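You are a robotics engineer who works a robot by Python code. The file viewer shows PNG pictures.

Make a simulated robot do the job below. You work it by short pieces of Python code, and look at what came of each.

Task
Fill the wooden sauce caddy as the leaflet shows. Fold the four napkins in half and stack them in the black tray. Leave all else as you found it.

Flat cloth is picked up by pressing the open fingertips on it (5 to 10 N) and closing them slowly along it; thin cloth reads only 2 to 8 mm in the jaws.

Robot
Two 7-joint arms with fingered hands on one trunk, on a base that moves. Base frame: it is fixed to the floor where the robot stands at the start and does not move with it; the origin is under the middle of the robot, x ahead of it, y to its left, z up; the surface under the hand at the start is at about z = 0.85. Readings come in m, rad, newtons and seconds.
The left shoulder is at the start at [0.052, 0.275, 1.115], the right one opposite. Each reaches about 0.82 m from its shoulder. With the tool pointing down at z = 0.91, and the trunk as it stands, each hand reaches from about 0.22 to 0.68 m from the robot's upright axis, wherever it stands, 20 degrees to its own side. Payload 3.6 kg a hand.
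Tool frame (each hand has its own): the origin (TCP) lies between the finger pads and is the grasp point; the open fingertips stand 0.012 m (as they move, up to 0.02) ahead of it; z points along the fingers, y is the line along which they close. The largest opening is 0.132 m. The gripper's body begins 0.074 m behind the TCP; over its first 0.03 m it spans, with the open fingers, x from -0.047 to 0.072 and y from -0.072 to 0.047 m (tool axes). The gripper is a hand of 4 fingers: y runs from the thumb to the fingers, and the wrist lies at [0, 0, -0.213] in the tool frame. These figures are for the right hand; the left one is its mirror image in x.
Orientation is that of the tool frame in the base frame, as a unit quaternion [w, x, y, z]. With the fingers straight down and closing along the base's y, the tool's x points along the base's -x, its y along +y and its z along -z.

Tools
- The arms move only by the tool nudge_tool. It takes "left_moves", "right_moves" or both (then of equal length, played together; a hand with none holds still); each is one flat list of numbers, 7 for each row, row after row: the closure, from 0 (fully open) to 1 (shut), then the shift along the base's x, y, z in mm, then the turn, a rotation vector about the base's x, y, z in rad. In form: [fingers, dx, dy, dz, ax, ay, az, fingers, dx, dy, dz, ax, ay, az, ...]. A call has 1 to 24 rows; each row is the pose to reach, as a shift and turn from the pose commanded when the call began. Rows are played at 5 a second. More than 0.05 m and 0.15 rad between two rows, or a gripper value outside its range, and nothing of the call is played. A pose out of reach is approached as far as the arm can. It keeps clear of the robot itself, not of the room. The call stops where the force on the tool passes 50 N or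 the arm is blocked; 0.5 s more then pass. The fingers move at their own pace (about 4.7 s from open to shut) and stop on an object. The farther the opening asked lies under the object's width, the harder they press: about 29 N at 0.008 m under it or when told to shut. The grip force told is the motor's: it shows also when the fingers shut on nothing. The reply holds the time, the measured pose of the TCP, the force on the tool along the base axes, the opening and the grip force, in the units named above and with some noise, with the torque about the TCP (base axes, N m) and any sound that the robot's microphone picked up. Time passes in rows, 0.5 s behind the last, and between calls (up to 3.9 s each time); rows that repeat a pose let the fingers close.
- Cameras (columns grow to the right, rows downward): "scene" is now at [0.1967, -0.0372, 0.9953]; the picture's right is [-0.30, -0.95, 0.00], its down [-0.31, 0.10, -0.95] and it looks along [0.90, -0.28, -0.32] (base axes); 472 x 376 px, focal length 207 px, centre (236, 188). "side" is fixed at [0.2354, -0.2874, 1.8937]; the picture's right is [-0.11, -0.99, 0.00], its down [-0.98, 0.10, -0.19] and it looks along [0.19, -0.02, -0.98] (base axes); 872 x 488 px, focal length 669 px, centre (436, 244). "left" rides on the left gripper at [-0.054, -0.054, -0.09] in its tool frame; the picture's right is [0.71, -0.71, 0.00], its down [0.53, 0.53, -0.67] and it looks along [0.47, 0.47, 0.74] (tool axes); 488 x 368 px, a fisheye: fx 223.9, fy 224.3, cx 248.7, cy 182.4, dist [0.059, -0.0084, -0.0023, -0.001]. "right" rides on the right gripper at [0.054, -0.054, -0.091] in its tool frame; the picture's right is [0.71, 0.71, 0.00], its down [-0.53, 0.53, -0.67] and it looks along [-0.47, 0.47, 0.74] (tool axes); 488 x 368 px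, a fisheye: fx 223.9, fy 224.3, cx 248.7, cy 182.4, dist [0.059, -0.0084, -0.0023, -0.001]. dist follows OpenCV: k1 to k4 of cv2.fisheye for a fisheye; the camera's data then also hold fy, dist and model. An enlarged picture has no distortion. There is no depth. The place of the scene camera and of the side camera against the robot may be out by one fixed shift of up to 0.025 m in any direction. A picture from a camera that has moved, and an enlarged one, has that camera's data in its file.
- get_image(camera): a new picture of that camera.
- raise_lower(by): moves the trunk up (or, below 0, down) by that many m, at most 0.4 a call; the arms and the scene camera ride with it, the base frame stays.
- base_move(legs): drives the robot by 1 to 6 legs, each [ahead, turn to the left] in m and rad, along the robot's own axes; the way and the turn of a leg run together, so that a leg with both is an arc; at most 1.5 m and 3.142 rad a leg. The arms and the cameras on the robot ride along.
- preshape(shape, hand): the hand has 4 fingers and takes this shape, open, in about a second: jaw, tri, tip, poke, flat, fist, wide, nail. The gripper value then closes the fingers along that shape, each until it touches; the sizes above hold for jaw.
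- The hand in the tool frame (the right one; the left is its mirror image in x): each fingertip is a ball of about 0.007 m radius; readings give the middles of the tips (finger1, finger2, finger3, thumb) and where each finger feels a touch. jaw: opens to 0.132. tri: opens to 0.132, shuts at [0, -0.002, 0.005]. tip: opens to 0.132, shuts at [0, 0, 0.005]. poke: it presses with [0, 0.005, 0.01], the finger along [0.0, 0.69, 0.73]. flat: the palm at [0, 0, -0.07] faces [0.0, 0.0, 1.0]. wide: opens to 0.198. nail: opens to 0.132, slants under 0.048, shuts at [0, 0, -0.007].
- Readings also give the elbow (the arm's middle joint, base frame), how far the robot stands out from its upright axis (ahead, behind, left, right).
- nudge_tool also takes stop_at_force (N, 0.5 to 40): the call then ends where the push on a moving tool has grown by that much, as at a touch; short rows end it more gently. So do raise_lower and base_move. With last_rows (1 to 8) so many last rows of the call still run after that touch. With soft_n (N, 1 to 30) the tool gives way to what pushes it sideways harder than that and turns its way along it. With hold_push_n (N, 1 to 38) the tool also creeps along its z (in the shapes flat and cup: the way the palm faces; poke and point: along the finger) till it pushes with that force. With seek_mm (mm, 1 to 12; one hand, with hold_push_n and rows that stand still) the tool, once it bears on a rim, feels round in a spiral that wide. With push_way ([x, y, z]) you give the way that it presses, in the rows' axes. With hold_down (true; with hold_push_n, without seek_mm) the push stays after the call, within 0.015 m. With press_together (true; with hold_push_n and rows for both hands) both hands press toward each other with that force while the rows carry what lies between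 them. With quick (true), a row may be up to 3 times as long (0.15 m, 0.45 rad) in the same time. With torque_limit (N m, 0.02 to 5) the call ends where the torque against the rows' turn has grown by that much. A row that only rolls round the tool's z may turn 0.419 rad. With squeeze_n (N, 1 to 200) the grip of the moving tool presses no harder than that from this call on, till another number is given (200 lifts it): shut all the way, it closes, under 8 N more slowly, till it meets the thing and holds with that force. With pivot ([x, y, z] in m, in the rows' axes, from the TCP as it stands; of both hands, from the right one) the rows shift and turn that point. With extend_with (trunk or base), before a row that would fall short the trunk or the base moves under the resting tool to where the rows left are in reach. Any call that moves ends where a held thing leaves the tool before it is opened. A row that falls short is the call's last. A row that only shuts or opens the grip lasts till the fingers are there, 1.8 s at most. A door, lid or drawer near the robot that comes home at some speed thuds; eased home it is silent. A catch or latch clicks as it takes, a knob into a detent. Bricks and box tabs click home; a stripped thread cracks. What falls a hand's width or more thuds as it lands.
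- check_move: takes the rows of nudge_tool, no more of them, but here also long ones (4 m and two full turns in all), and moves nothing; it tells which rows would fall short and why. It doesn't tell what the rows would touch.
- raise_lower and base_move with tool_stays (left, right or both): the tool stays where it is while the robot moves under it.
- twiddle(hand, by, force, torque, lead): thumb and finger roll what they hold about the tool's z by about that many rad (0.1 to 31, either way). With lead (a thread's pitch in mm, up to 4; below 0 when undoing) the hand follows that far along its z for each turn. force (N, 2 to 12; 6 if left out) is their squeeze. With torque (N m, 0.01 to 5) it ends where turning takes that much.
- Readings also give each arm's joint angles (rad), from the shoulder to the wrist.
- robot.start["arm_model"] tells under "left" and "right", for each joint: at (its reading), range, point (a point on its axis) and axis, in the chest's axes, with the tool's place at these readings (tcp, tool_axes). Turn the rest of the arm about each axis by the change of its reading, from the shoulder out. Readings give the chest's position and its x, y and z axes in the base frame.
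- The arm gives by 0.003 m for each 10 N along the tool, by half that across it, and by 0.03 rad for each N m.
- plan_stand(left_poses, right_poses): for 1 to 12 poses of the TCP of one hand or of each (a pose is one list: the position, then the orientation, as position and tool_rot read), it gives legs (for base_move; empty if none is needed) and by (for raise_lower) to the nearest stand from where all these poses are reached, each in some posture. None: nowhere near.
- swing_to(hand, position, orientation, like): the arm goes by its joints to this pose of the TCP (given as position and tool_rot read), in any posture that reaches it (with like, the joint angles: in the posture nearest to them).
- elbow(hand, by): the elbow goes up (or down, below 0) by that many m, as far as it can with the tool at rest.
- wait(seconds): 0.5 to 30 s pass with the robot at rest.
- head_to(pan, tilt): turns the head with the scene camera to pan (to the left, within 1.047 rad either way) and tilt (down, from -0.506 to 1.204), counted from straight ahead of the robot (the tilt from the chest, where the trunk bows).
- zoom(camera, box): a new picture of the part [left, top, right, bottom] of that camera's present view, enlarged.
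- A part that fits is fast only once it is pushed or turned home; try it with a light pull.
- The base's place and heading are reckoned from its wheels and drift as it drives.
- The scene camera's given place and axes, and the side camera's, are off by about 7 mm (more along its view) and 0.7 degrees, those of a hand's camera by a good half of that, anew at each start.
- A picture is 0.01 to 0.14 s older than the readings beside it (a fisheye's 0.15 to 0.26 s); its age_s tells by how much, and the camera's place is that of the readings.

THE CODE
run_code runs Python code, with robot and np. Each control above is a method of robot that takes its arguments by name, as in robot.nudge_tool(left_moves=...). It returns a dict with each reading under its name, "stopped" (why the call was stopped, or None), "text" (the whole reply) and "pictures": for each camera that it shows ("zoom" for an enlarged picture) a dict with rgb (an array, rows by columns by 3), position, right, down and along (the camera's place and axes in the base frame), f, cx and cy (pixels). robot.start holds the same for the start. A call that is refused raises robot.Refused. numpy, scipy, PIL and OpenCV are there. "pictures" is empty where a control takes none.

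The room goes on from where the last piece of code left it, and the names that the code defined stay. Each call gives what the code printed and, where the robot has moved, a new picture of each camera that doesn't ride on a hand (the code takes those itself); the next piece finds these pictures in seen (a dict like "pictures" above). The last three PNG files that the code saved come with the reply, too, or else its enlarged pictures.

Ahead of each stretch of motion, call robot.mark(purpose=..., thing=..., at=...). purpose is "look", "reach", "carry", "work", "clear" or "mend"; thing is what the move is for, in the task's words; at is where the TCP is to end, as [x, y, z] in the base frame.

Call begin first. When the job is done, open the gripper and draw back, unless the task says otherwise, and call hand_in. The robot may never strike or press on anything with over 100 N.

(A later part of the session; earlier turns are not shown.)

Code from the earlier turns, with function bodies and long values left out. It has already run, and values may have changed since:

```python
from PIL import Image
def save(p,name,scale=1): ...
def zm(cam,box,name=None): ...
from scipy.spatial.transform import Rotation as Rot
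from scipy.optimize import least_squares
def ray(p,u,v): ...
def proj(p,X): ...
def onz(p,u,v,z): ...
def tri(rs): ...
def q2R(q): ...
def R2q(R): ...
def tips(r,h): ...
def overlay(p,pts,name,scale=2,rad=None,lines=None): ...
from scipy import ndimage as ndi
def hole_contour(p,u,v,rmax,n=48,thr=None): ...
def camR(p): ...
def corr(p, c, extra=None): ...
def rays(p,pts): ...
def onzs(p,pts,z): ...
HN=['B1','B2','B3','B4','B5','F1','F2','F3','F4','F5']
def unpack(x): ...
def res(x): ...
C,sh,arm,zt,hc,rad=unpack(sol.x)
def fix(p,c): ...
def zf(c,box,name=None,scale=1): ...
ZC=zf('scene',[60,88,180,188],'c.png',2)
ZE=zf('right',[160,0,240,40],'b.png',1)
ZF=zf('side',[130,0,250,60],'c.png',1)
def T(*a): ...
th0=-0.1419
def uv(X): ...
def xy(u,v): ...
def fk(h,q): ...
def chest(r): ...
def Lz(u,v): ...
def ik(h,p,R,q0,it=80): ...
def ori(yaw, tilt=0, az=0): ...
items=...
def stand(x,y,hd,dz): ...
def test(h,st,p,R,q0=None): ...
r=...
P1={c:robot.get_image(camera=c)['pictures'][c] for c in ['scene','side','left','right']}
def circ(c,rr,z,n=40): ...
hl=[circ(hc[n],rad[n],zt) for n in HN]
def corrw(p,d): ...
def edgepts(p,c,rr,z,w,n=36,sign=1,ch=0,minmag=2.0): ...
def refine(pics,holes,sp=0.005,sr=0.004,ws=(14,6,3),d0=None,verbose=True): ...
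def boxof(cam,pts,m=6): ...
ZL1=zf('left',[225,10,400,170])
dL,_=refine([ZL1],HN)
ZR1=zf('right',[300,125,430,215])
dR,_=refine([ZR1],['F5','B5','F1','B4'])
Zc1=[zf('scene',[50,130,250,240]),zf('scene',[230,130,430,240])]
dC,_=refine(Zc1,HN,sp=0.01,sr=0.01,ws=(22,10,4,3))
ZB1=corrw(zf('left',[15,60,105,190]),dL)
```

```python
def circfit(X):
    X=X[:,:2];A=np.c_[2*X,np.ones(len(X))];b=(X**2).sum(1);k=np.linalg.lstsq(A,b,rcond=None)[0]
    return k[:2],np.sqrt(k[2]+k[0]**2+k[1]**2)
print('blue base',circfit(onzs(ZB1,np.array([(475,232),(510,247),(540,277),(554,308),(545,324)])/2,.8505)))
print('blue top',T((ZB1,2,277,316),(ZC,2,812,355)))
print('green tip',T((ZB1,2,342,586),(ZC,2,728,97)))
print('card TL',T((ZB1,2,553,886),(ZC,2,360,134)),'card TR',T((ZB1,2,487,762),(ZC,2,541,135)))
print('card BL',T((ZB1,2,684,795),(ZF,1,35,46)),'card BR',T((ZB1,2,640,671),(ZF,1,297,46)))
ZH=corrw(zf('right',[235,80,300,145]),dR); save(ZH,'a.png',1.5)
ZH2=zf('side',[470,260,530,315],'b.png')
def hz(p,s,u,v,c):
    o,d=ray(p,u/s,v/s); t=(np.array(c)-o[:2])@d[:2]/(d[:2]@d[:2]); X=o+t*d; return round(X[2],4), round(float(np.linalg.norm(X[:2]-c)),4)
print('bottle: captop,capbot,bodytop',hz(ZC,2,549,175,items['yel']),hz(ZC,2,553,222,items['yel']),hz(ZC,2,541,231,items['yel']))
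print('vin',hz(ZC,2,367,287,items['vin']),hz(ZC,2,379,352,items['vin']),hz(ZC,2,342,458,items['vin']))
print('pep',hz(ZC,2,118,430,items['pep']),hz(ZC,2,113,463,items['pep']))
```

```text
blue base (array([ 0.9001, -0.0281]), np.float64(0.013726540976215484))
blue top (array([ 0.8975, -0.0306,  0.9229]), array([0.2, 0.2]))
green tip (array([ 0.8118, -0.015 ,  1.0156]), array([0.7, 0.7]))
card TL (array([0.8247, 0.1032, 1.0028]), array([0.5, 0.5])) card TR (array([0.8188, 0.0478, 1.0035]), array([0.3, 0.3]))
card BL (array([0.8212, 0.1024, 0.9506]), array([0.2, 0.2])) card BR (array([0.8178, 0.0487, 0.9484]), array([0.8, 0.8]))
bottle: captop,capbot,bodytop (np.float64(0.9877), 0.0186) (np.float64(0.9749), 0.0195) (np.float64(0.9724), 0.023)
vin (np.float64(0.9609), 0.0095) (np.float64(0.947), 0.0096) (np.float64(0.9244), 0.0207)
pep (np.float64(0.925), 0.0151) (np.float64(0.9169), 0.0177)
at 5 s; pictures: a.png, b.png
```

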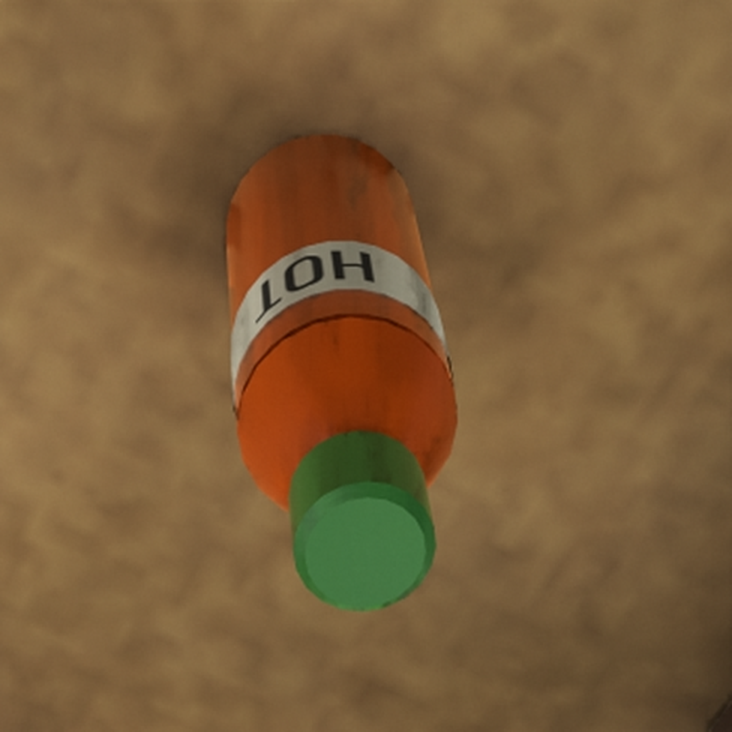

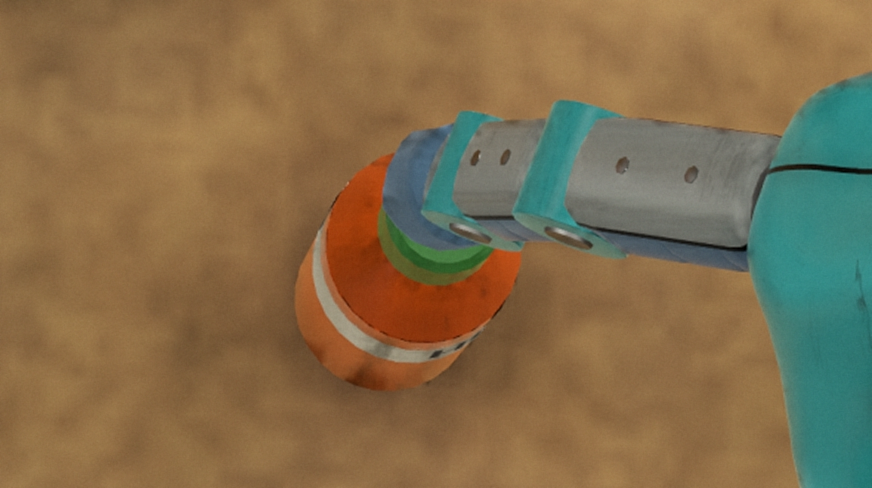

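```python
print('hot top',T((ZH,1.5,365,552),(ZE,1,170,121)))
print('hot base',circfit(onzs(ZH2,np.array([(295,300),(303,340),(335,375),(385,391),(430,380)]),.8505)))
items['blue']=(0.899,-0.029); items['sign']=(0.821,0.0755)
from scipy.spatial.transform import Slerp
ST={'r':r}
def pose(h):
    r=ST['r']; return np.array(r[h+'_position']),q2R(r[h+'_tool_rot'])
GR={'left':0.0,'right':0.0}
def rounded(P,rad_=0.04):
    P=[np.array(p,float) for p in P]; out=[P[0]]
    for i in range(1,len(P)-1):
        a,b,c=P[i-1],P[i],P[i+1]; la=np.linalg.norm(b-a);lc=np.linalg.norm(c-b)
        rr=rad_[i-1] if hasattr(rad_,'__len__') else rad_
        if la<1e-6 or lc<1e-6: continue
        da=min(rr,la*(0.5 if i>1 else 0.9));dc=min(rr,lc*(0.5 if i<len(P)-2 else 0.9))
        s=b+(a-b)/la*da;e=b+(c-b)/lc*dc
        for t in np.linspace(0,1,12): out.append((1-t)**2*s+2*t*(1-t)*b+t*t*e)
    out.append(P[-1]); return np.array(out)
def prof(n,ramp=3):
    v=np.array([min(1,(i+1)/(ramp+0.5),(n-i)/(ramp+0.5)) for i in range(n)]); return np.cumsum(v)/v.sum()
def plan(h,pts,R=None,g=None,step=0.036,rad_=0.04,rwin=(0,1),gwin=None,n=None,ramp=3,start=None,astep=0.135):
    p0,R0=start or pose(h); R=R or R0
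    Q=rounded([p0]+list(pts),rad_); s=np.r_[0,np.cumsum(np.linalg.norm(np.diff(Q,axis=0),axis=1))]; L=s[-1]
    rv=(R*R0.inv()).as_rotvec(); A=np.linalg.norm(rv)
    def build(n):
        f=prof(n,ramp); P=np.stack([np.interp(f*L,s,Q[:,k]) for k in range(3)],1)
        w=np.clip((f-rwin[0])/(rwin[1]-rwin[0]),0,1)
        return f,P,w
    if n is None:
        n=2
        while True:
            f,P,w=build(n)
            if np.diff(np.r_[0,f]).max()*L<=step and np.diff(np.r_[0,w]).max()*A<=astep: break
            n+=1
    f,P,w=build(n); g=GR[h] if g is None else g
    G=[g if (gwin is None or fi>=gwin) else GR[h] for fi in f]
    return [(G[i],P[i],Rot.from_rotvec(rv*w[i])*R0) for i in range(n)]
def rows(h,pl):
    p0,R0=pose(h); o=[]
    for g,p,R in pl: o+=[float(g)]+[float(x) for x in (p-p0)*1000]+[float(x) for x in (R*R0.inv()).as_rotvec()]
    return o
def brief(r,hs):
    for h in hs:
        R=q2R(r[h+'_tool_rot']); z=R.apply([0,0,1]); y=R.apply([0,1,0])
        print(h,'t',r['time'],'pos',r[h+'_position'],'zdir',z.round(3),'yaw',round(np.arctan2(-y[0],y[1]),3),'F',r[h+'_force'],'w',r[h+'_gripper_width'],'grip',r[h+'_grasp_force'],'q',r[h+'_joint angles'])
    if r['stopped']: print('STOPPED',r['stopped'])
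    ex=[l for l in r['text'].split('\n') if not l.startswith(('left_','right_','time','trunk travel','robot x','stands out','chest','head pan')) or 'touch' in l]
    if ex: print('\n'.join(ex))
def go(left=None,right=None,**kw):
    a={}
    if left is not None: a['left_moves']=rows('left',left)
    if right is not None: a['right_moves']=rows('right',right)
    r=robot.nudge_tool(**a,**kw); ST['r']=r
    for h,pl in(('left',left),('right',right)):
        if pl is not None: GR[h]=pl[-1][0]
    brief(r,[h for h,pl in(('left',left),('right',right)) if pl is not None]); return r
def chk(left=None,right=None):
    a={}
    if left is not None: a['left_moves']=rows('left',left)
    if right is not None: a['right_moves']=rows('right',right)
    t=robot.check_move(**a)['text']; print('\n'.join(l for l in t.split('\n') if 'fingertips at' not in l)); return 'short' not in t
cl=lambda w: 1-w/0.132
OFF={'left':np.array([-.0035,-.0005,-.001]),'right':np.array([0,.006,0])}
def told(h,xy_,z): return np.array([xy_[0],xy_[1],z])-OFF[h]
YR=th0+np.pi/4; YL=th0-np.pi/4
pr=plan('right',[told('right',items['red'],1.10)+[-0.02,0,0],told('right',items['red'],1.045)],ori(YR),cl(0.078),rad_=0.06)
pl=plan('left',[told('left',items['yel'],1.11)+[-0.015,-0.01,0],told('left',items['yel'],1.05)],ori(YL),cl(0.078),n=len(pr),rad_=0.06)
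print(len(pr)); chk(pl,pr)
cpn,cRn=chest(r); st=(cpn,cRn)
for n,h,y,z in [('B1','right',YR,.99),('B3','right',YR,.99),('F2','right',YR,.92),('F4','right',YR,.92),('B2','left',YL,.99),('B4','left',YL,.99),('B5','left',YL,.95),('F1','left',YL,.92),('F3','left',YL,.92),('F5','left',YL,.92)]:
    print(n,h,test(h,st,list(hc[n])+[z],ori(y)))
```

```text
hot top (array([ 0.3429, -0.4002,  0.9694]), array([1.3, 1.3]))
hot base (array([ 0.345 , -0.3976]), np.float64(0.015565124028186317))
11
every row is in reach
B1 right (array([ 1.8659, -0.105 , -1.3622,  1.1296, -1.386 ,  1.4639,  2.0347]), np.float64(4.816327295704354e-05), np.float64(0.00012490980045577957))
B3 right (array([ 1.7357,  0.2924, -1.3839,  1.5549, -1.4347,  1.4568,  2.0446]), np.float64(3.4501540306547625e-05), np.float64(9.729786324670803e-05))
F2 right (array([ 1.7005,  0.111 , -1.4897,  1.6817, -1.5516,  1.3334,  2.342 ]), np.float64(1.3541968070321186e-05), np.float64(4.470263791930739e-05))
F4 right (array([ 1.5758,  0.5031, -1.4956,  1.9788, -1.6203,  1.3494,  2.236 ]), np.float64(8.859643942329706e-05), np.float64(0.0003550270927934842))
B2 left (array([ 1.5877,  0.8483, -1.3643,  2.1153, -1.4702,  1.4474, -0.4374]), np.float64(8.390417519117056e-06), np.float64(1.697276373791683e-05))
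B4 left (array([ 1.6938,  0.4541, -1.3943,  1.6598, -1.4399,  1.4525, -0.4872]), np.float64(0.0001232365047795672), np.float64(0.0002552873039998892))
B5 left (array([ 1.6781,  0.2216, -1.4389,  1.3487, -1.4755,  1.4141, -0.5766]), np.float64(4.121692912569264e-05), np.float64(0.00011362522204917085))
F1 left (array([ 1.4515,  0.9007, -1.5107,  2.4633, -1.7465,  1.3624, -0.1462]), np.float64(0.0018957138637900413), np.float64(0.005551549774575137))
F3 left (array([ 1.5921,  0.5103, -1.5148,  2.0587, -1.6297,  1.3326, -0.1559]), np.float64(6.455467052052774e-05), np.float64(0.0001597698612185693))
F5 left (array([ 1.6772,  0.1478, -1.4912,  1.5091, -1.5216,  1.344 , -0.3431]), np.float64(6.737929059917476e-05), np.float64(0.00018619601301519243))
at 5 s; pictures: scene, side
```

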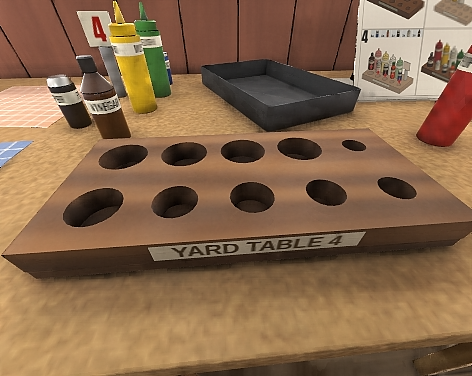

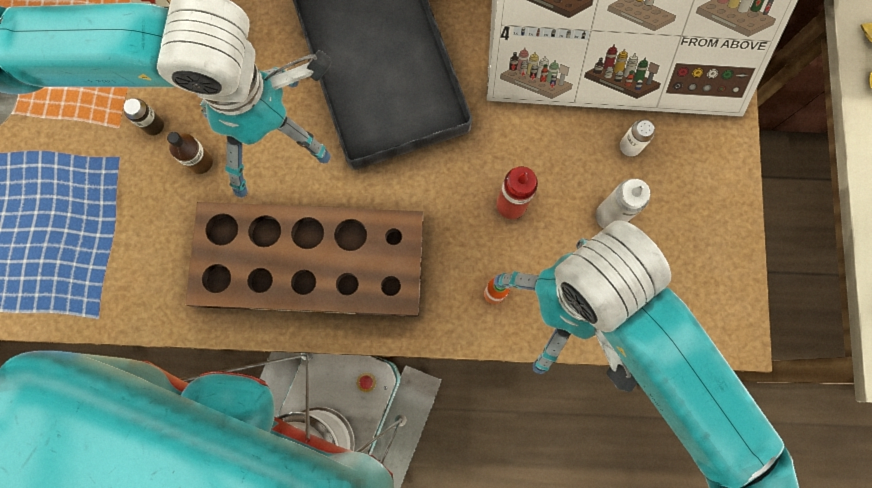

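```python
items['hot']=(0.3445,-0.3983)
robot.mark(purpose='reach',thing='ketchup (red) bottle',at=list(pr[-1][1]))
r=go(pl,pr)
def cyl(c,rr,zs): return [circ(c,rr,z) for z in zs]
def bottle_lines(c,z0=0.85): return cyl(c,.0228,[z0,z0+.1225])+cyl(c,.019,[z0+.139])+cyl(c,.002,[z0+.166])
def handpic(h,box=None,off=None):
    p=fix(zm(h,box) if box else robot.get_image(camera=h)['pictures'][h],h)
    return corrw(p,np.r_[OFF[h] if off is None else off,0,0,0])
pR=handpic('right',[150,90,350,290]);overlay(pR,[],'a.png',2,lines=bottle_lines(items['red']))
pL=handpic('left',[150,90,350,290]);overlay(pL,[],'b.png',2,lines=bottle_lines(items['yel'])+bottle_lines(items['green']))
```

```text
left t 8.5 pos [0.7238, 0.0145, 1.0524] zdir [ 0.001 -0.003 -1.   ] yaw -0.925 F [0.1, -0.1, 0.5] w 0.0778 grip 0.0 q [1.494, 1.014, -1.18, 1.353, -1.473, 1.691, -1.358]
right t 8.5 pos [0.4811, -0.4467, 1.0465] zdir [-0.003  0.003 -1.   ] yaw 0.643 F [0.2, -0.1, 0.1] w 0.0778 grip 0.0 q [1.525, 0.845, -1.169, 1.356, -1.494, 1.698, 1.281]
left joints allow a turn about the tool's z of: [1.571, -4.363]
right joints allow a turn about the tool's z of: [1.745, -4.189]
at 9 s; pictures: scene, side, a.png, b.png
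```

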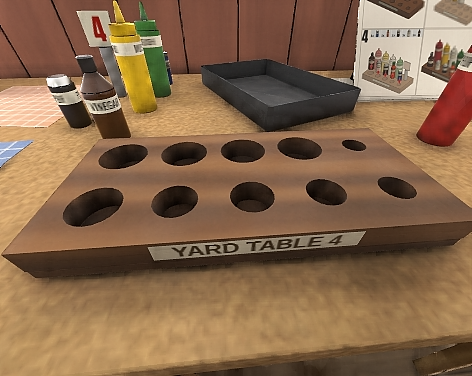

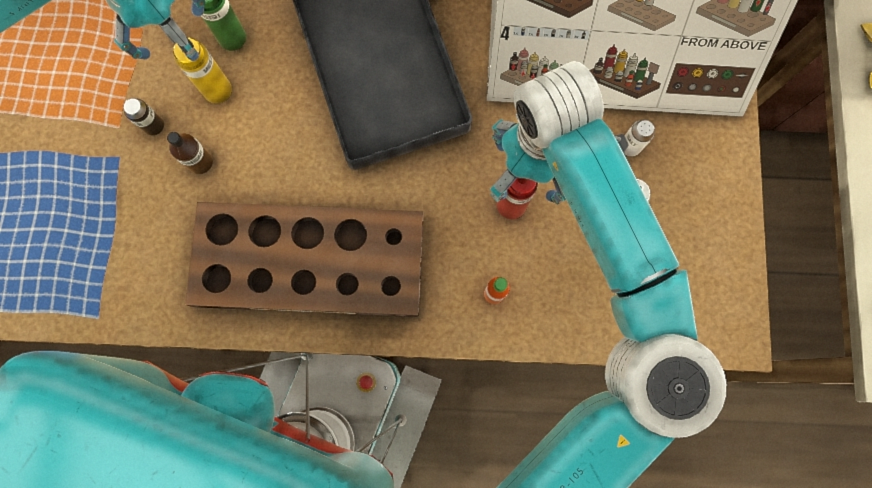

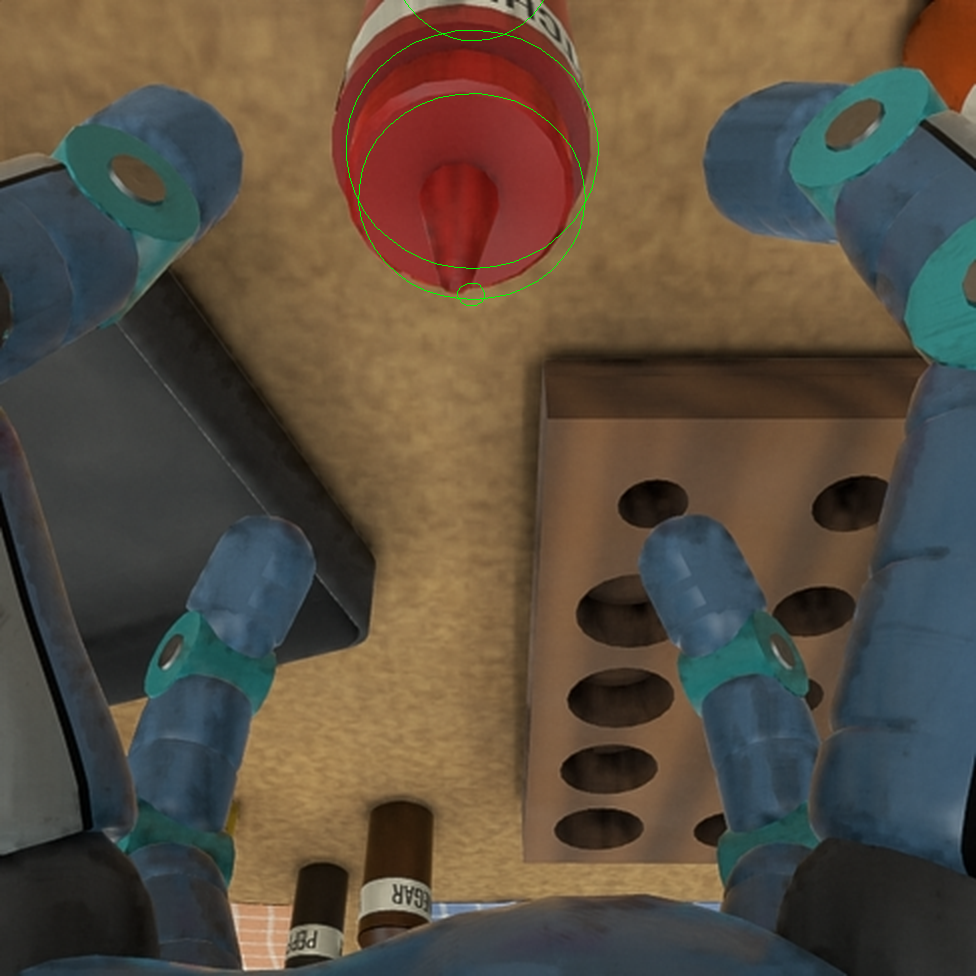

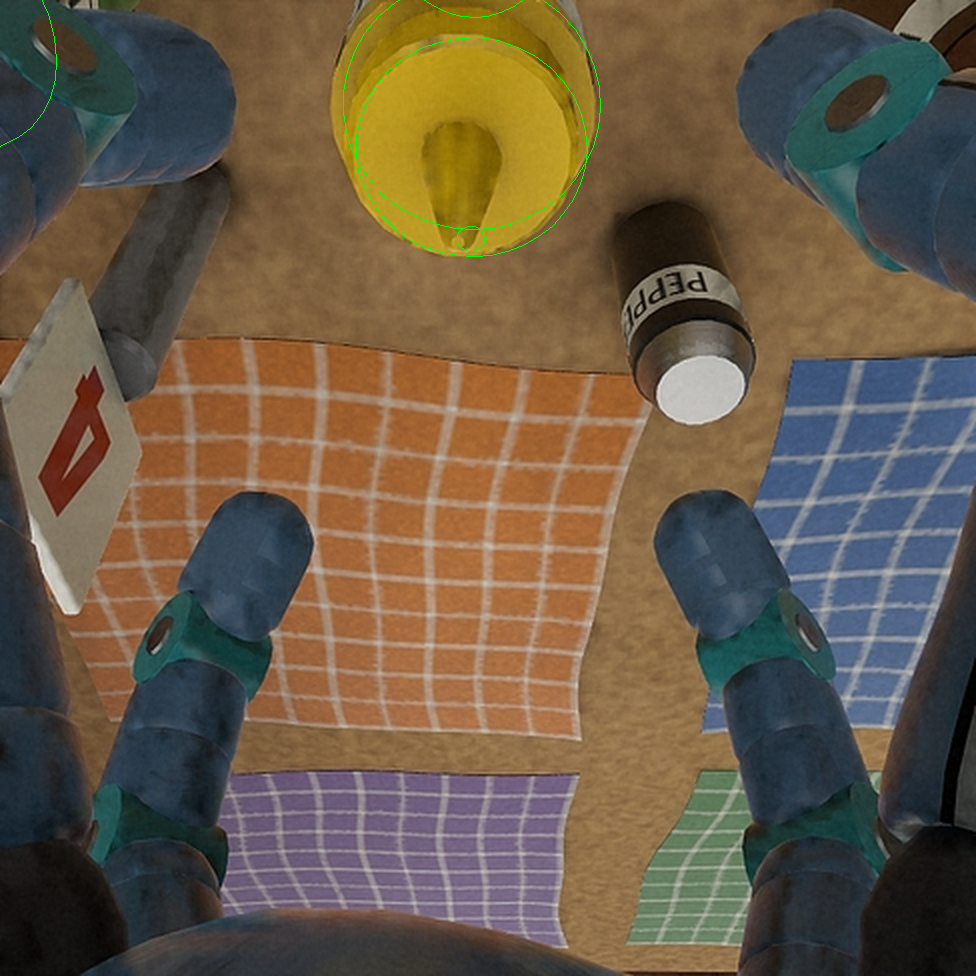

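```python
a=onz(pR,455/2,286/2,1.0155);b=onz(pR,460/2,188/2,.989);print(a,b,items['red'])
cR_=(a[:2]+b[:2])/2
a=onz(pL,458/2,243/2,1.0155);b=onz(pL,462/2,146/2,.989);print(a,b,items['yel'])
cL_=(a[:2]+b[:2])/2
def hold(h,g,n,p=None):
    p0,R0=pose(h); return [(g,p0 if p is None else p,R0)]*n
def touch(r): print([l for l in r['text'].split('\n') if 'fingertips' in l or 'touch' in l])
gR=told('right',cR_,0.966);gL=told('left',cL_,0.966)
pr=plan('right',[[gR[0],gR[1],1.02],gR],ori(YR),cl(0.066),n=5,ramp=2)
pl=plan('left',[[gL[0],gL[1],1.02],gL],ori(YL),cl(0.066),n=5,ramp=2)
pr+=[(1.0,gR,ori(YR))]*4; pl+=[(1.0,gL,ori(YL))]*4
robot.mark(purpose='reach',thing='ketchup (red) and mustard (yellow) bottles',at=list(gR))
r=go(pl,pr,squeeze_n=8);touch(r)
```

```text
[ 0.4845 -0.4424  1.0155] [ 0.4838 -0.4442  0.989 ] (0.4823, -0.4409)
[0.7232 0.0141 1.0155] [0.7225 0.0115 0.989 ] (0.7212, 0.0134)
left t 11.8 pos [0.7257, 0.0123, 0.9669] zdir [-0.001 -0.002 -1.   ] yaw -0.925 F [-0.6, -0.3, 0.1] w 0.0435 grip 8.2 q [1.358, 0.977, -1.22, 1.372, -1.553, 1.541, -1.351]
right t 11.8 pos [0.4841, -0.4491, 0.9659] zdir [ 0.002  0.001 -1.   ] yaw 0.645 F [-0.2, 0.2, 0.3] w 0.0432 grip 8.1 q [1.401, 0.813, -1.218, 1.37, -1.583, 1.562, 1.278]
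left_touch: [[-0.0226, 0.0008, 0.0051], [-0.0002, 0.0249, 0.0048], [0.0244, 0.0004, 0.0042], [0.0015, -0.0223, 0.0048]]
right_touch: [[0.0228, -0.0003, 0.0051], [-0.0002, 0.0246, 0.0045], [-0.0249, 0.0, 0.0044], [-0.0002, -0.0216, 0.0047]]
left joints allow a turn about the tool's z of: [1.571, -4.363]
right joints allow a turn about the tool's z of: [1.745, -4.189]
['left_fingertips: [[-0.026, 0.0003, 0.0049], [0.0002, 0.0297, 0.0053], [0.0278, 0.0011, 0.0046], [-0.0005, -0.0258, 0.0053]]', 'left_touch: [[-0.0226, 0.0008, 0.0051], [-0.0002, 0.0249, 0.0048], [0.0244, 0.0004, 0.0042], [0.0015, -0.0223, 0.0048]]', 'right_fingertips: [[0.0268, 0.0001, 0.0046], [-0.0001, 0.0285, 0.0048], [-0.0278, 0.0001, 0.0052], [0.0, -0.0267, 0.0045]]', 'right_touch: [[0.0228, -0.0003, 0.0051], [-0.0002, 0.0246, 0.0045], [-0.0249, 0.0, 0.0044], [-0.0002, -0.0216, 0.0047]]']
at 12 s; pictures: scene, side
```

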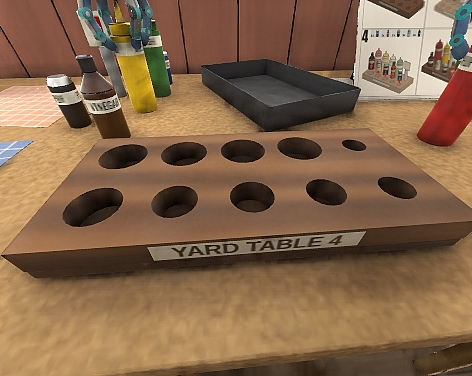

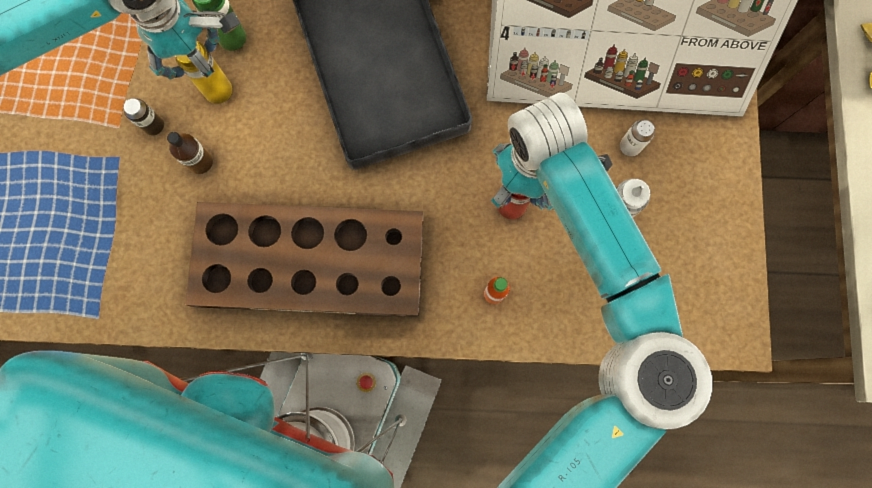

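```python
p0,_=pose('right'); tg=told('right',hc['B1'],1.013)
pr=plan('right',[[p0[0],p0[1],1.04],[tg[0],tg[1],1.04],tg],ori(YR),1.0,rad_=[0.05,0.035])
print(len(pr))
if chk(right=pr):
    robot.mark(purpose='carry',thing='ketchup (red) bottle',at=list(tg))
    r=go(right=pr);touch(r)
    pR=handpic('right',[170,20,330,180]);overlay(pR,[],'a.png',2,lines=hl)
    pc=corrw(zf('scene',[70,90,190,190]),dC);overlay(pc,[],'b.png',2,lines=hl)
    ps=zf('side',[170,170,290,270]);overlay(ps,[],'c.png',1,lines=hl)
```

```text
17
right hand would fall short: row 15, 16, 17 (row 15: the arm would meet the robot's body; short by 0.026 m and 0.0 rad; no clear posture reaches the last pose from here; it does with the tool turned by [0.262, -0.035, 0.0] rad about the base axes; with extend_with the robot looks for a place from which the rows are in reach)
at 12 s; pictures: scene, side
```

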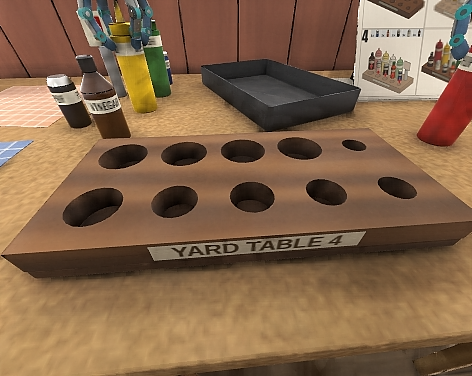

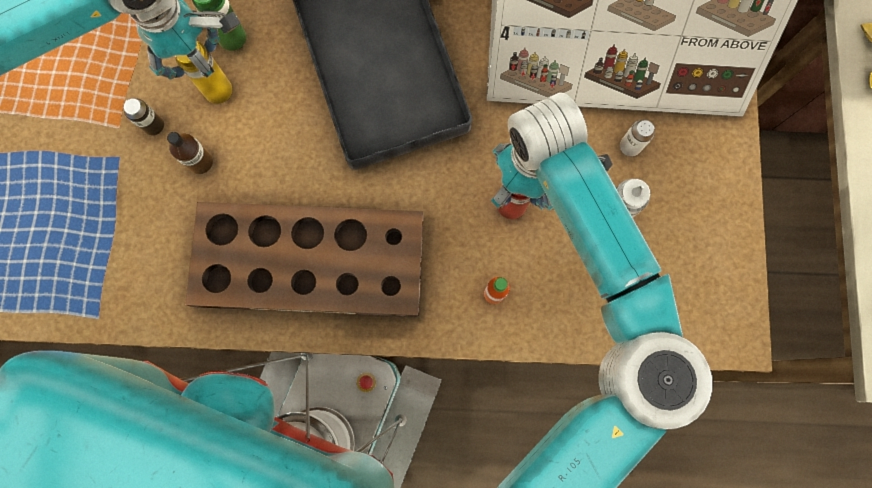

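```python
def equiv(p,R,L,dl):
    bx,by,bh=ST['r']['robot x, y, heading']
    nx=bx+L*np.cos(bh+dl/2);ny=by+L*np.sin(bh+dl/2)
    Rz=Rot.from_rotvec([0,0,-dl]); return Rz.apply(np.array(p)-[nx,ny,0])+[bx,by,0],Rz*R
def chk1(h,seq):
    t=robot.check_move(**{h+'_moves':rows(h,[(GR[h],p,R) for p,R in seq])})['text']
    return t.split('\n')[0][:150]
for L,dl in [(0,0.08),(0.012,0.10),(0.02,0.13),(0.02,0.17)]:
    print(L,dl)
    for n,z in [('B1',0.979),('F2',0.915)]:
        t=told('right',hc[n],z)
        print('  ',n,chk1('right',[equiv(t+[0,-0.2,0.07],ori(YR),L,dl),equiv(t+[0,0,0.06],ori(YR),L,dl),equiv(t,ori(YR),L,dl)]))
    for n,z in [('green',0.966),('sign',0.94)]:
        t=told('left',items[n],z)
        print('  ',n,chk1('left',[equiv(t+[0,0,0.08],ori(YL),L,dl),equiv(t,ori(YL),L,dl)]))
```

```text
0 0.08
   B1 right hand would fall short: row 2, 3 (row 2: the arm would meet the robot's body; short by 0.009 m and 0.0 rad; the last pose is in reach with the tr
   F2 every row is in reach
   green left hand would fall short: row 1, 2 (row 1: the arm is stretched; short by 0.02 m and 0.017 rad; no clear posture reaches the last pose from here; it
   sign every row is in reach
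0.012 0.1
   B1 every row is in reach
   F2 every row is in reach
   green left hand would fall short: row 1, 2 (row 1: the arm is stretched; short by 0.013 m and 0.0 rad; no clear posture reaches the last pose from here; it 
   sign every row is in reach
0.02 0.13
   B1 every row is in reach
   F2 every row is in reach
   green left hand would fall short: row 1, 2 (row 1: the arm is stretched; short by 0.014 m and 0.017 rad; no clear posture reaches the last pose from here; i
   sign every row is in reach
0.02 0.17
   B1 every row is in reach
   F2 every row is in reach
   green left hand would fall short: row 1, 2 (row 1: the arm is stretched; short by 0.029 m and 0.035 rad; no clear posture reaches the last pose from here; i
   sign every row is in reach
at 12 s; pictures: scene, side
```

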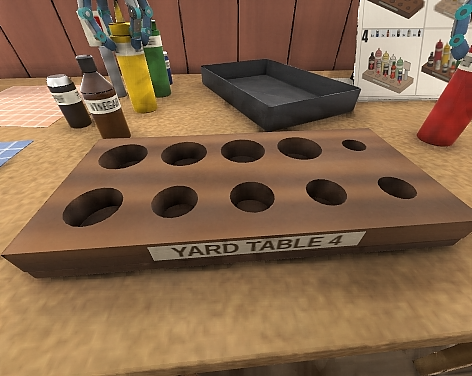

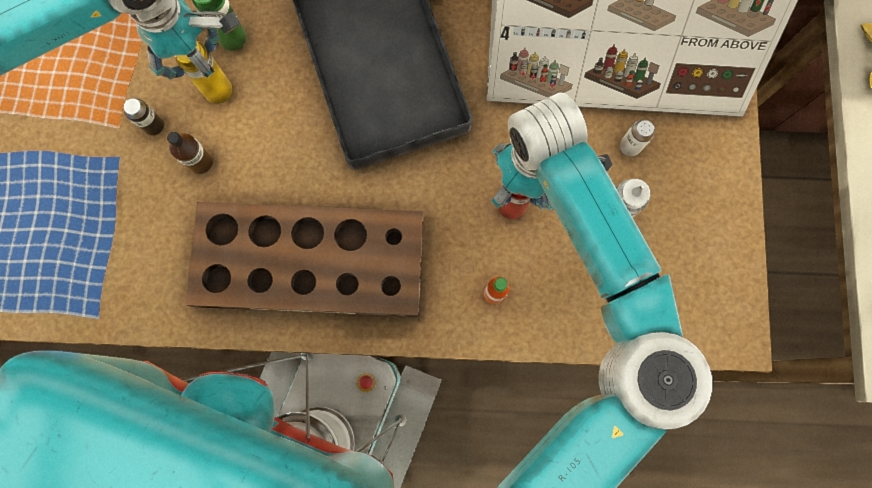

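```python
L,dl=0.018,0.115
tq,Rq=equiv(told('right',hc['B1'],1.03),ori(YR),L,dl)
p0,_=pose('right')
pr=plan('right',[[p0[0],p0[1],1.04],[tq[0],tq[1],1.03]],Rq,1.0,rad_=[0.05],rwin=(0.15,1))
pL0,RL0=pose('left')
pl=plan('left',[[pL0[0]-0.002,pL0[1],1.0],[pL0[0]-0.015,pL0[1]-0.03,1.04]],ori(YL),1.0,n=len(pr))
if chk(pl,pr):
    robot.mark(purpose='carry',thing='ketchup (red) bottle',at=list(told('right',hc['B1'],1.03)))
    r=go(pl,pr);touch(r)
    if not r['stopped']:
        r=robot.base_move(legs=[[L,dl]]);ST['r']=r;brief(r,['left','right']);print(r['robot x, y, heading'])
        pR=handpic('right',[170,20,330,180]);overlay(pR,[],'a.png',2,lines=hl)
        pc=corrw(zf('scene',[70,60,250,240]),dC);overlay(pc,[],'b.png',2,lines=hl)
        ps=zf('side',[170,170,290,270]);overlay(ps,[],'c.png',1,lines=hl)
```

```text
every row is in reach
left t 15.5 pos [0.7112, -0.0169, 1.0406] zdir [ 0.     0.004 -1.   ] yaw -0.929 F [0.0, -0.1, -2.1] w 0.0422 grip 7.7 q [1.496, 0.937, -1.185, 1.344, -1.494, 1.681, -1.3]
right t 15.5 pos [0.4603, -0.0365, 1.0305] zdir [-0.002 -0.001 -1.   ] yaw 0.532 F [-0.1, -0.2, -2.3] w 0.0432 grip 7.6 q [1.796, 0.044, -1.208, 1.347, -1.466, 1.616, 2.225]
left_touch: [[-0.023, 0.0008, 0.0049], [-0.0001, 0.0247, 0.0054], [0.0245, 0.0006, 0.0048], [0.0007, -0.0218, 0.0053]]
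right_touch: [[0.0233, 0.0003, 0.0055], [0.0003, 0.025, 0.005], [-0.0239, 0.0002, 0.0057], [-0.0002, -0.0235, 0.0051]]
left joints allow a turn about the tool's z of: [1.571, -4.363]
right joints allow a turn about the tool's z of: [0.698, -5.236]
['left_fingertips: [[-0.026, 0.0003, 0.0049], [0.0002, 0.0297, 0.0053], [0.0278, 0.0011, 0.0046], [-0.0005, -0.0258, 0.0053]]', 'left_touch: [[-0.023, 0.0008, 0.0049], [-0.0001, 0.0247, 0.0054], [0.0245, 0.0006, 0.0048], [0.0007, -0.0218, 0.0053]]', 'right_fingertips: [[0.0268, 0.0001, 0.0046], [-0.0001, 0.0285, 0.0048], [-0.0282, -0.0001, 0.0049], [0.0, -0.0267, 0.0045]]', 'right_touch: [[0.0233, 0.0003, 0.0055], [0.0003, 0.025, 0.005], [-0.0239, 0.0002, 0.0057], [-0.0002, -0.0235, 0.0051]]']
left t 17.0 pos [0.7237, 0.0404, 1.0398] zdir [ 0.002  0.004 -1.   ] yaw -0.815 F [-0.7, -0.3, -1.9] w 0.0422 grip 8.3 q [1.496, 0.935, -1.187, 1.342, -1.494, 1.679, -1.3]
right t 17.0 pos [0.4768, -0.0079, 1.0305] zdir [-0.002 -0.001 -1.   ] yaw 0.649 F [-0.2, 0.0, -2.3] w 0.0429 grip 7.6 q [1.796, 0.044, -1.208, 1.347, -1.468, 1.616, 2.224]
left_touch: [[-0.0237, 0.0013, 0.0042], [-0.0006, 0.0247, 0.0055], [0.0237, 0.0019, 0.0046], [0.0013, -0.0218, 0.0048]]
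right_touch: [[0.0232, 0.0, 0.0052], [0.0003, 0.0246, 0.0059], [-0.0236, -0.0005, 0.005], [-0.0001, -0.0228, 0.0053]]
[0.1145, -0.0189, -0.36]
at 17 s; pictures: scene, side, a.png, b.png, c.png
```

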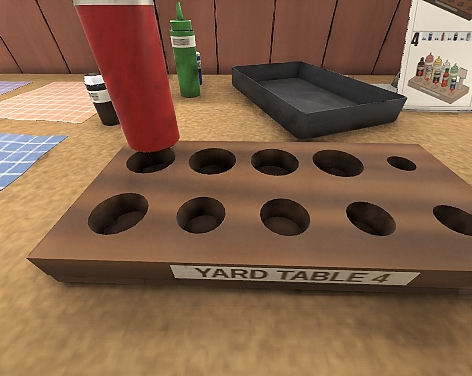

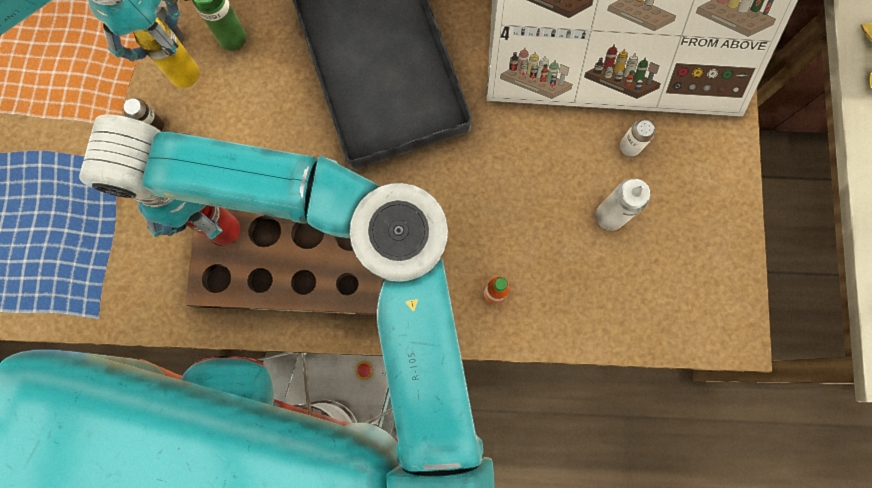

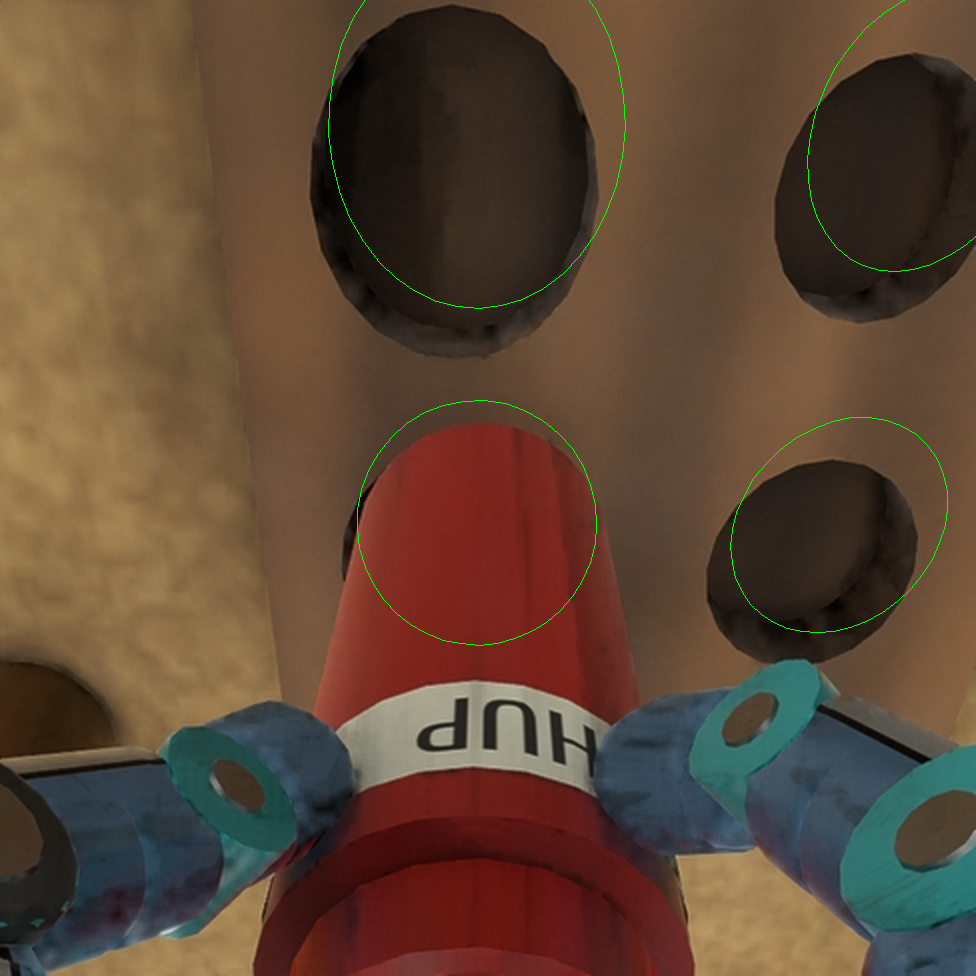

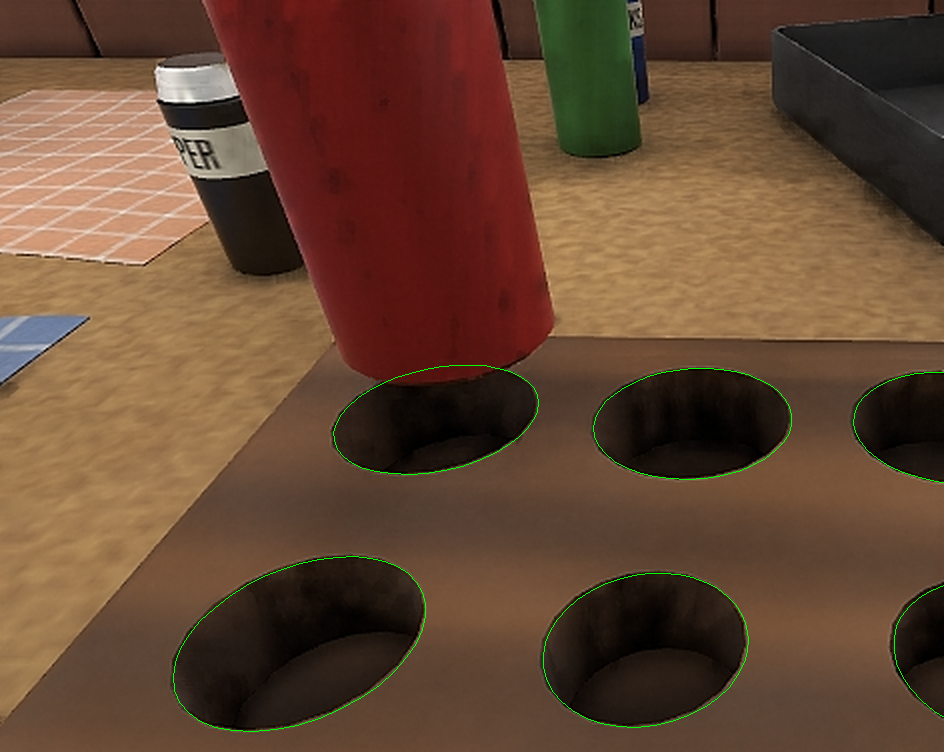

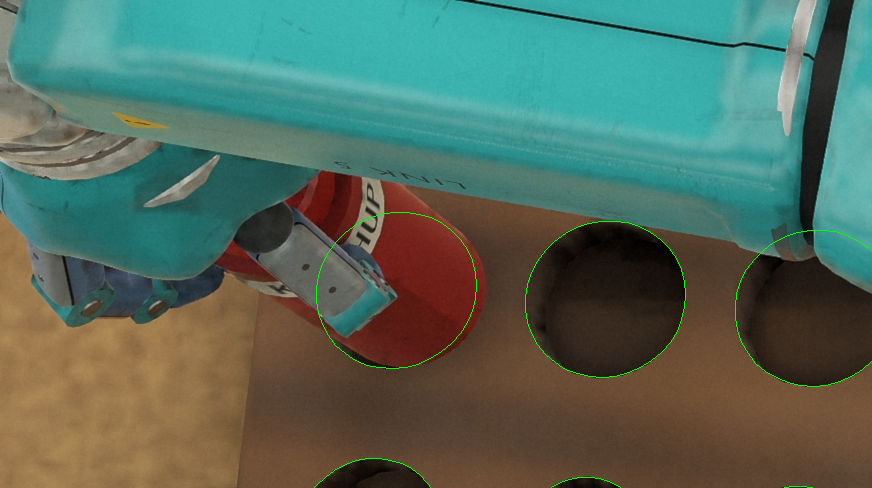

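```python
def rim_edges(p,c,rr,w,n=60,margin=0.25):
    g=ndi.gaussian_filter(np.asarray(p['rgb']).astype(float),(0.8,0.8,0))
    t=np.linspace(0,2*np.pi,n,endpoint=False); o=np.array(p['position'])
    f=lambda r_,tt: np.c_[c[0]+r_*np.cos(tt),c[1]+r_*np.sin(tt),np.full(len(tt),c[2])]
    X=f(rr,t); vd=o[:2]-X[:,:2]; vd/=np.linalg.norm(vd,axis=1)[:,None]
    t=t[(vd*np.c_[np.cos(t),np.sin(t)]).sum(1)>margin]
    if len(t)<3: return np.zeros((0,2))
    a=proj(p,f(rr,t)); tg=proj(p,f(rr,t+0.01))-a; nn=np.c_[tg[:,1],-tg[:,0]]; nn/=np.linalg.norm(nn,axis=1)[:,None]
    nn*=np.sign(((proj(p,f(rr*1.05,t))-a)*nn).sum(1))[:,None]
    wp=max(2,w*p['f']/abs((np.array(c)-o)@np.array(p['along']))); s=np.arange(-wp,wp+.01,0.25); out=[]
    for ai,ni in zip(a,nn):
        P=ai+s[:,None]*ni
        if P.min()<2 or P[:,0].max()>g.shape[1]-2 or P[:,1].max()>g.shape[0]-2: continue
        v=np.stack([ndi.map_coordinates(g[...,k],[P[:,1]-.5,P[:,0]-.5],order=1) for k in range(3)],1)
        dv=np.linalg.norm(np.gradient(v,axis=0),axis=1)*4
        if dv.max()<2.0: continue
        pk=[j for j in range(1,len(s)-1) if dv[j]>=dv[j-1] and dv[j]>=dv[j+1] and dv[j]>max(2.0,0.45*dv.max())]
        if pk: out.append(P[pk[0]])
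    return np.array(out).reshape(-1,2)
def fitrim(pics,c0,rr,ws=(0.004,0.002,0.001),sz=0.002,pts=None):
    c=np.array(c0,float)
    for w in ws:
        E=pts or [rim_edges(p,c,rr,w) for p in pics]
        def f(c):
            r=[]
            for p,e in zip(pics,E):
                if len(e):
                    d=rays(p,e); X=onzs(p,e,c[2]); dd=X[:,:2]-c[:2]; nr=np.linalg.norm(dd,axis=1); nn=dd/nr[:,None]
                    k=np.abs(d[:,2])/np.sqrt(d[:,2]**2+((d[:,:2]*nn).sum(1))**2)
                    r.append((nr-rr)*k/0.0004)
            return np.concatenate(r+[[(c[2]-c0[2])/sz]])
        s=least_squares(f,c,loss='cauchy',f_scale=1.5,x_scale=0.001); c=s.x
    print('rim',c,'n',[len(e) for e in E],'med mm',round(np.median(np.abs(s.fun))*0.4,2)); return c
def sheet(pics,lines,name='a.png'):
    ims=[]
    for p in pics:
        overlay(p,[],'t.png',1,lines=lines); ims.append(Image.open('t.png').copy())
    import os; os.remove('t.png')
    W=Image.new('RGB',(sum(i.width for i in ims),max(i.height for i in ims)));x=0
    for i in ims: W.paste(i,(x,0));x+=i.width
    W.save(name)
dC,_=refine([zf('scene',[50,130,250,240]),zf('scene',[230,130,430,240])],HN[1:9],sp=0.01,sr=0.01,ws=(6,4,3),d0=dC)
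pc=corrw(zf('scene',[70,60,250,240]),dC) 
d,_=refine([pR],['B2','F1','F2'],ws=(30,14,5,3),sr=0.002);pR2=corrw(pR,d)
p0,_=pose('right'); c0=p0+OFF['right']+d[:3]-[0,0,0.116]; print(c0)
c=fitrim([pc,ps,pR2],c0,0.0228,ws=(0.005,0.002,0.001)); print('to hole',hc['B1']-c[:2])
sheet([pc,ps,pR2],hl+[circ(c,.0228,c[2])])
```

```text
fit [-6.982   1.1677  0.3756] [-0.0011  0.0006 -0.0009] n 296 med 0.06861579999273283
fit [-5.037  -7.5903  0.787 ] [-0.0001  0.0003 -0.0013] n 96 med 0.09421078900874182
[ 0.4718 -0.0095  0.9153]
rim [ 0.4709 -0.0087  0.9137] n [23, 24, 16] med mm 0.18
to hole [0.0075 0.0121]
at 17 s; pictures: a.png
```

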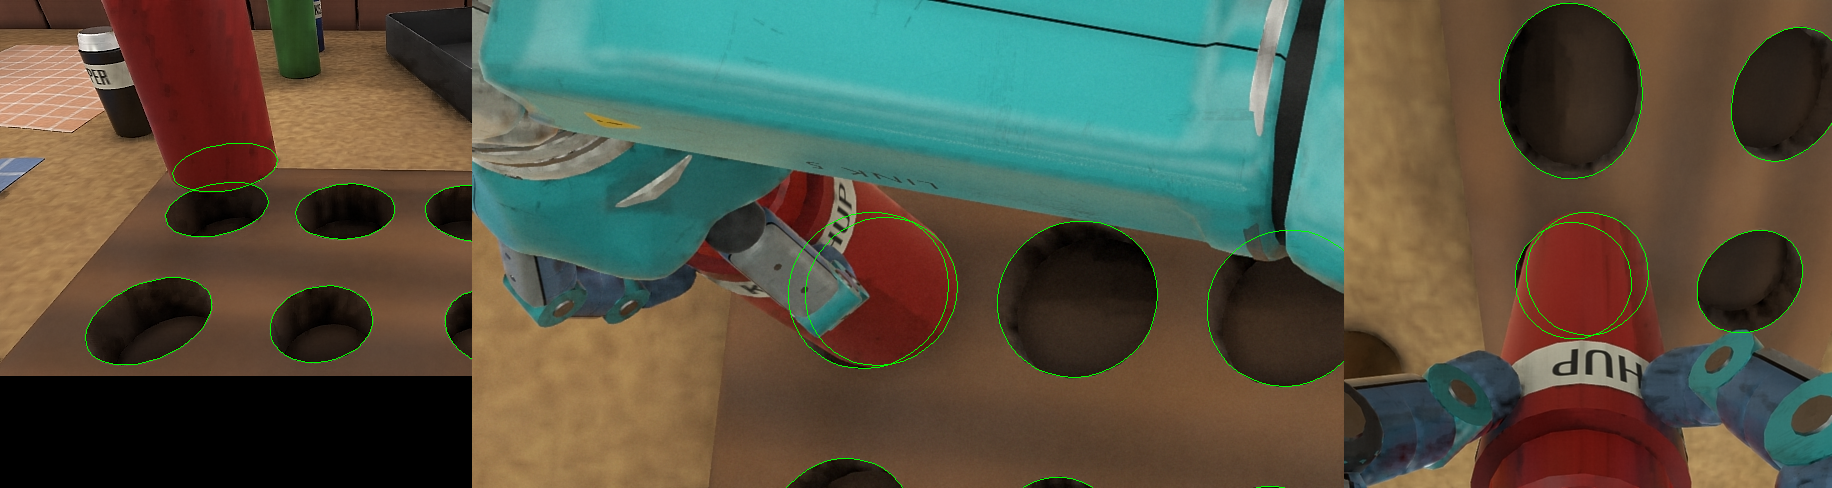

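```python
def insert(h,c,hole,R=None,depth=0.858,F=5):
    p0,R0=pose(h); d=np.r_[hc[hole]-c[:2],0]; R=R or R0
    a=p0+d+[0,0,min(0,0.896-c[2])]; b=p0+d+[0,0,depth-c[2]]
    pl=plan(h,[a,b],R,1.0,step=0.007,rad_=0.004,ramp=1)
    if not chk(**{h:pl}): return None
    robot.mark(purpose='carry',thing=THING,at=list(b+[0,0,0.004]))
    r=go(**{h:pl},stop_at_force=F)
    print('bottom z',c[2]+r[h+'_position'][2]-p0[2]); return r
THING='ketchup (red) bottle'
r=insert('right',c,'B1')
save(corrw(zf('scene',[70,60,250,240]),dC),'a.png',1.5)
```

```text
right hand would fall short: row 3, 4, 5, 6, 7, 8, 9, 10 (row 3: the arm would meet the robot's body; short by 0.007 m and 0.0 rad; the last pose is in reach with the trunk moved by -0.25 m; with extend_with the robot looks for a place from which the rows are in reach)
at 17 s; pictures: scene, side, a.png
```

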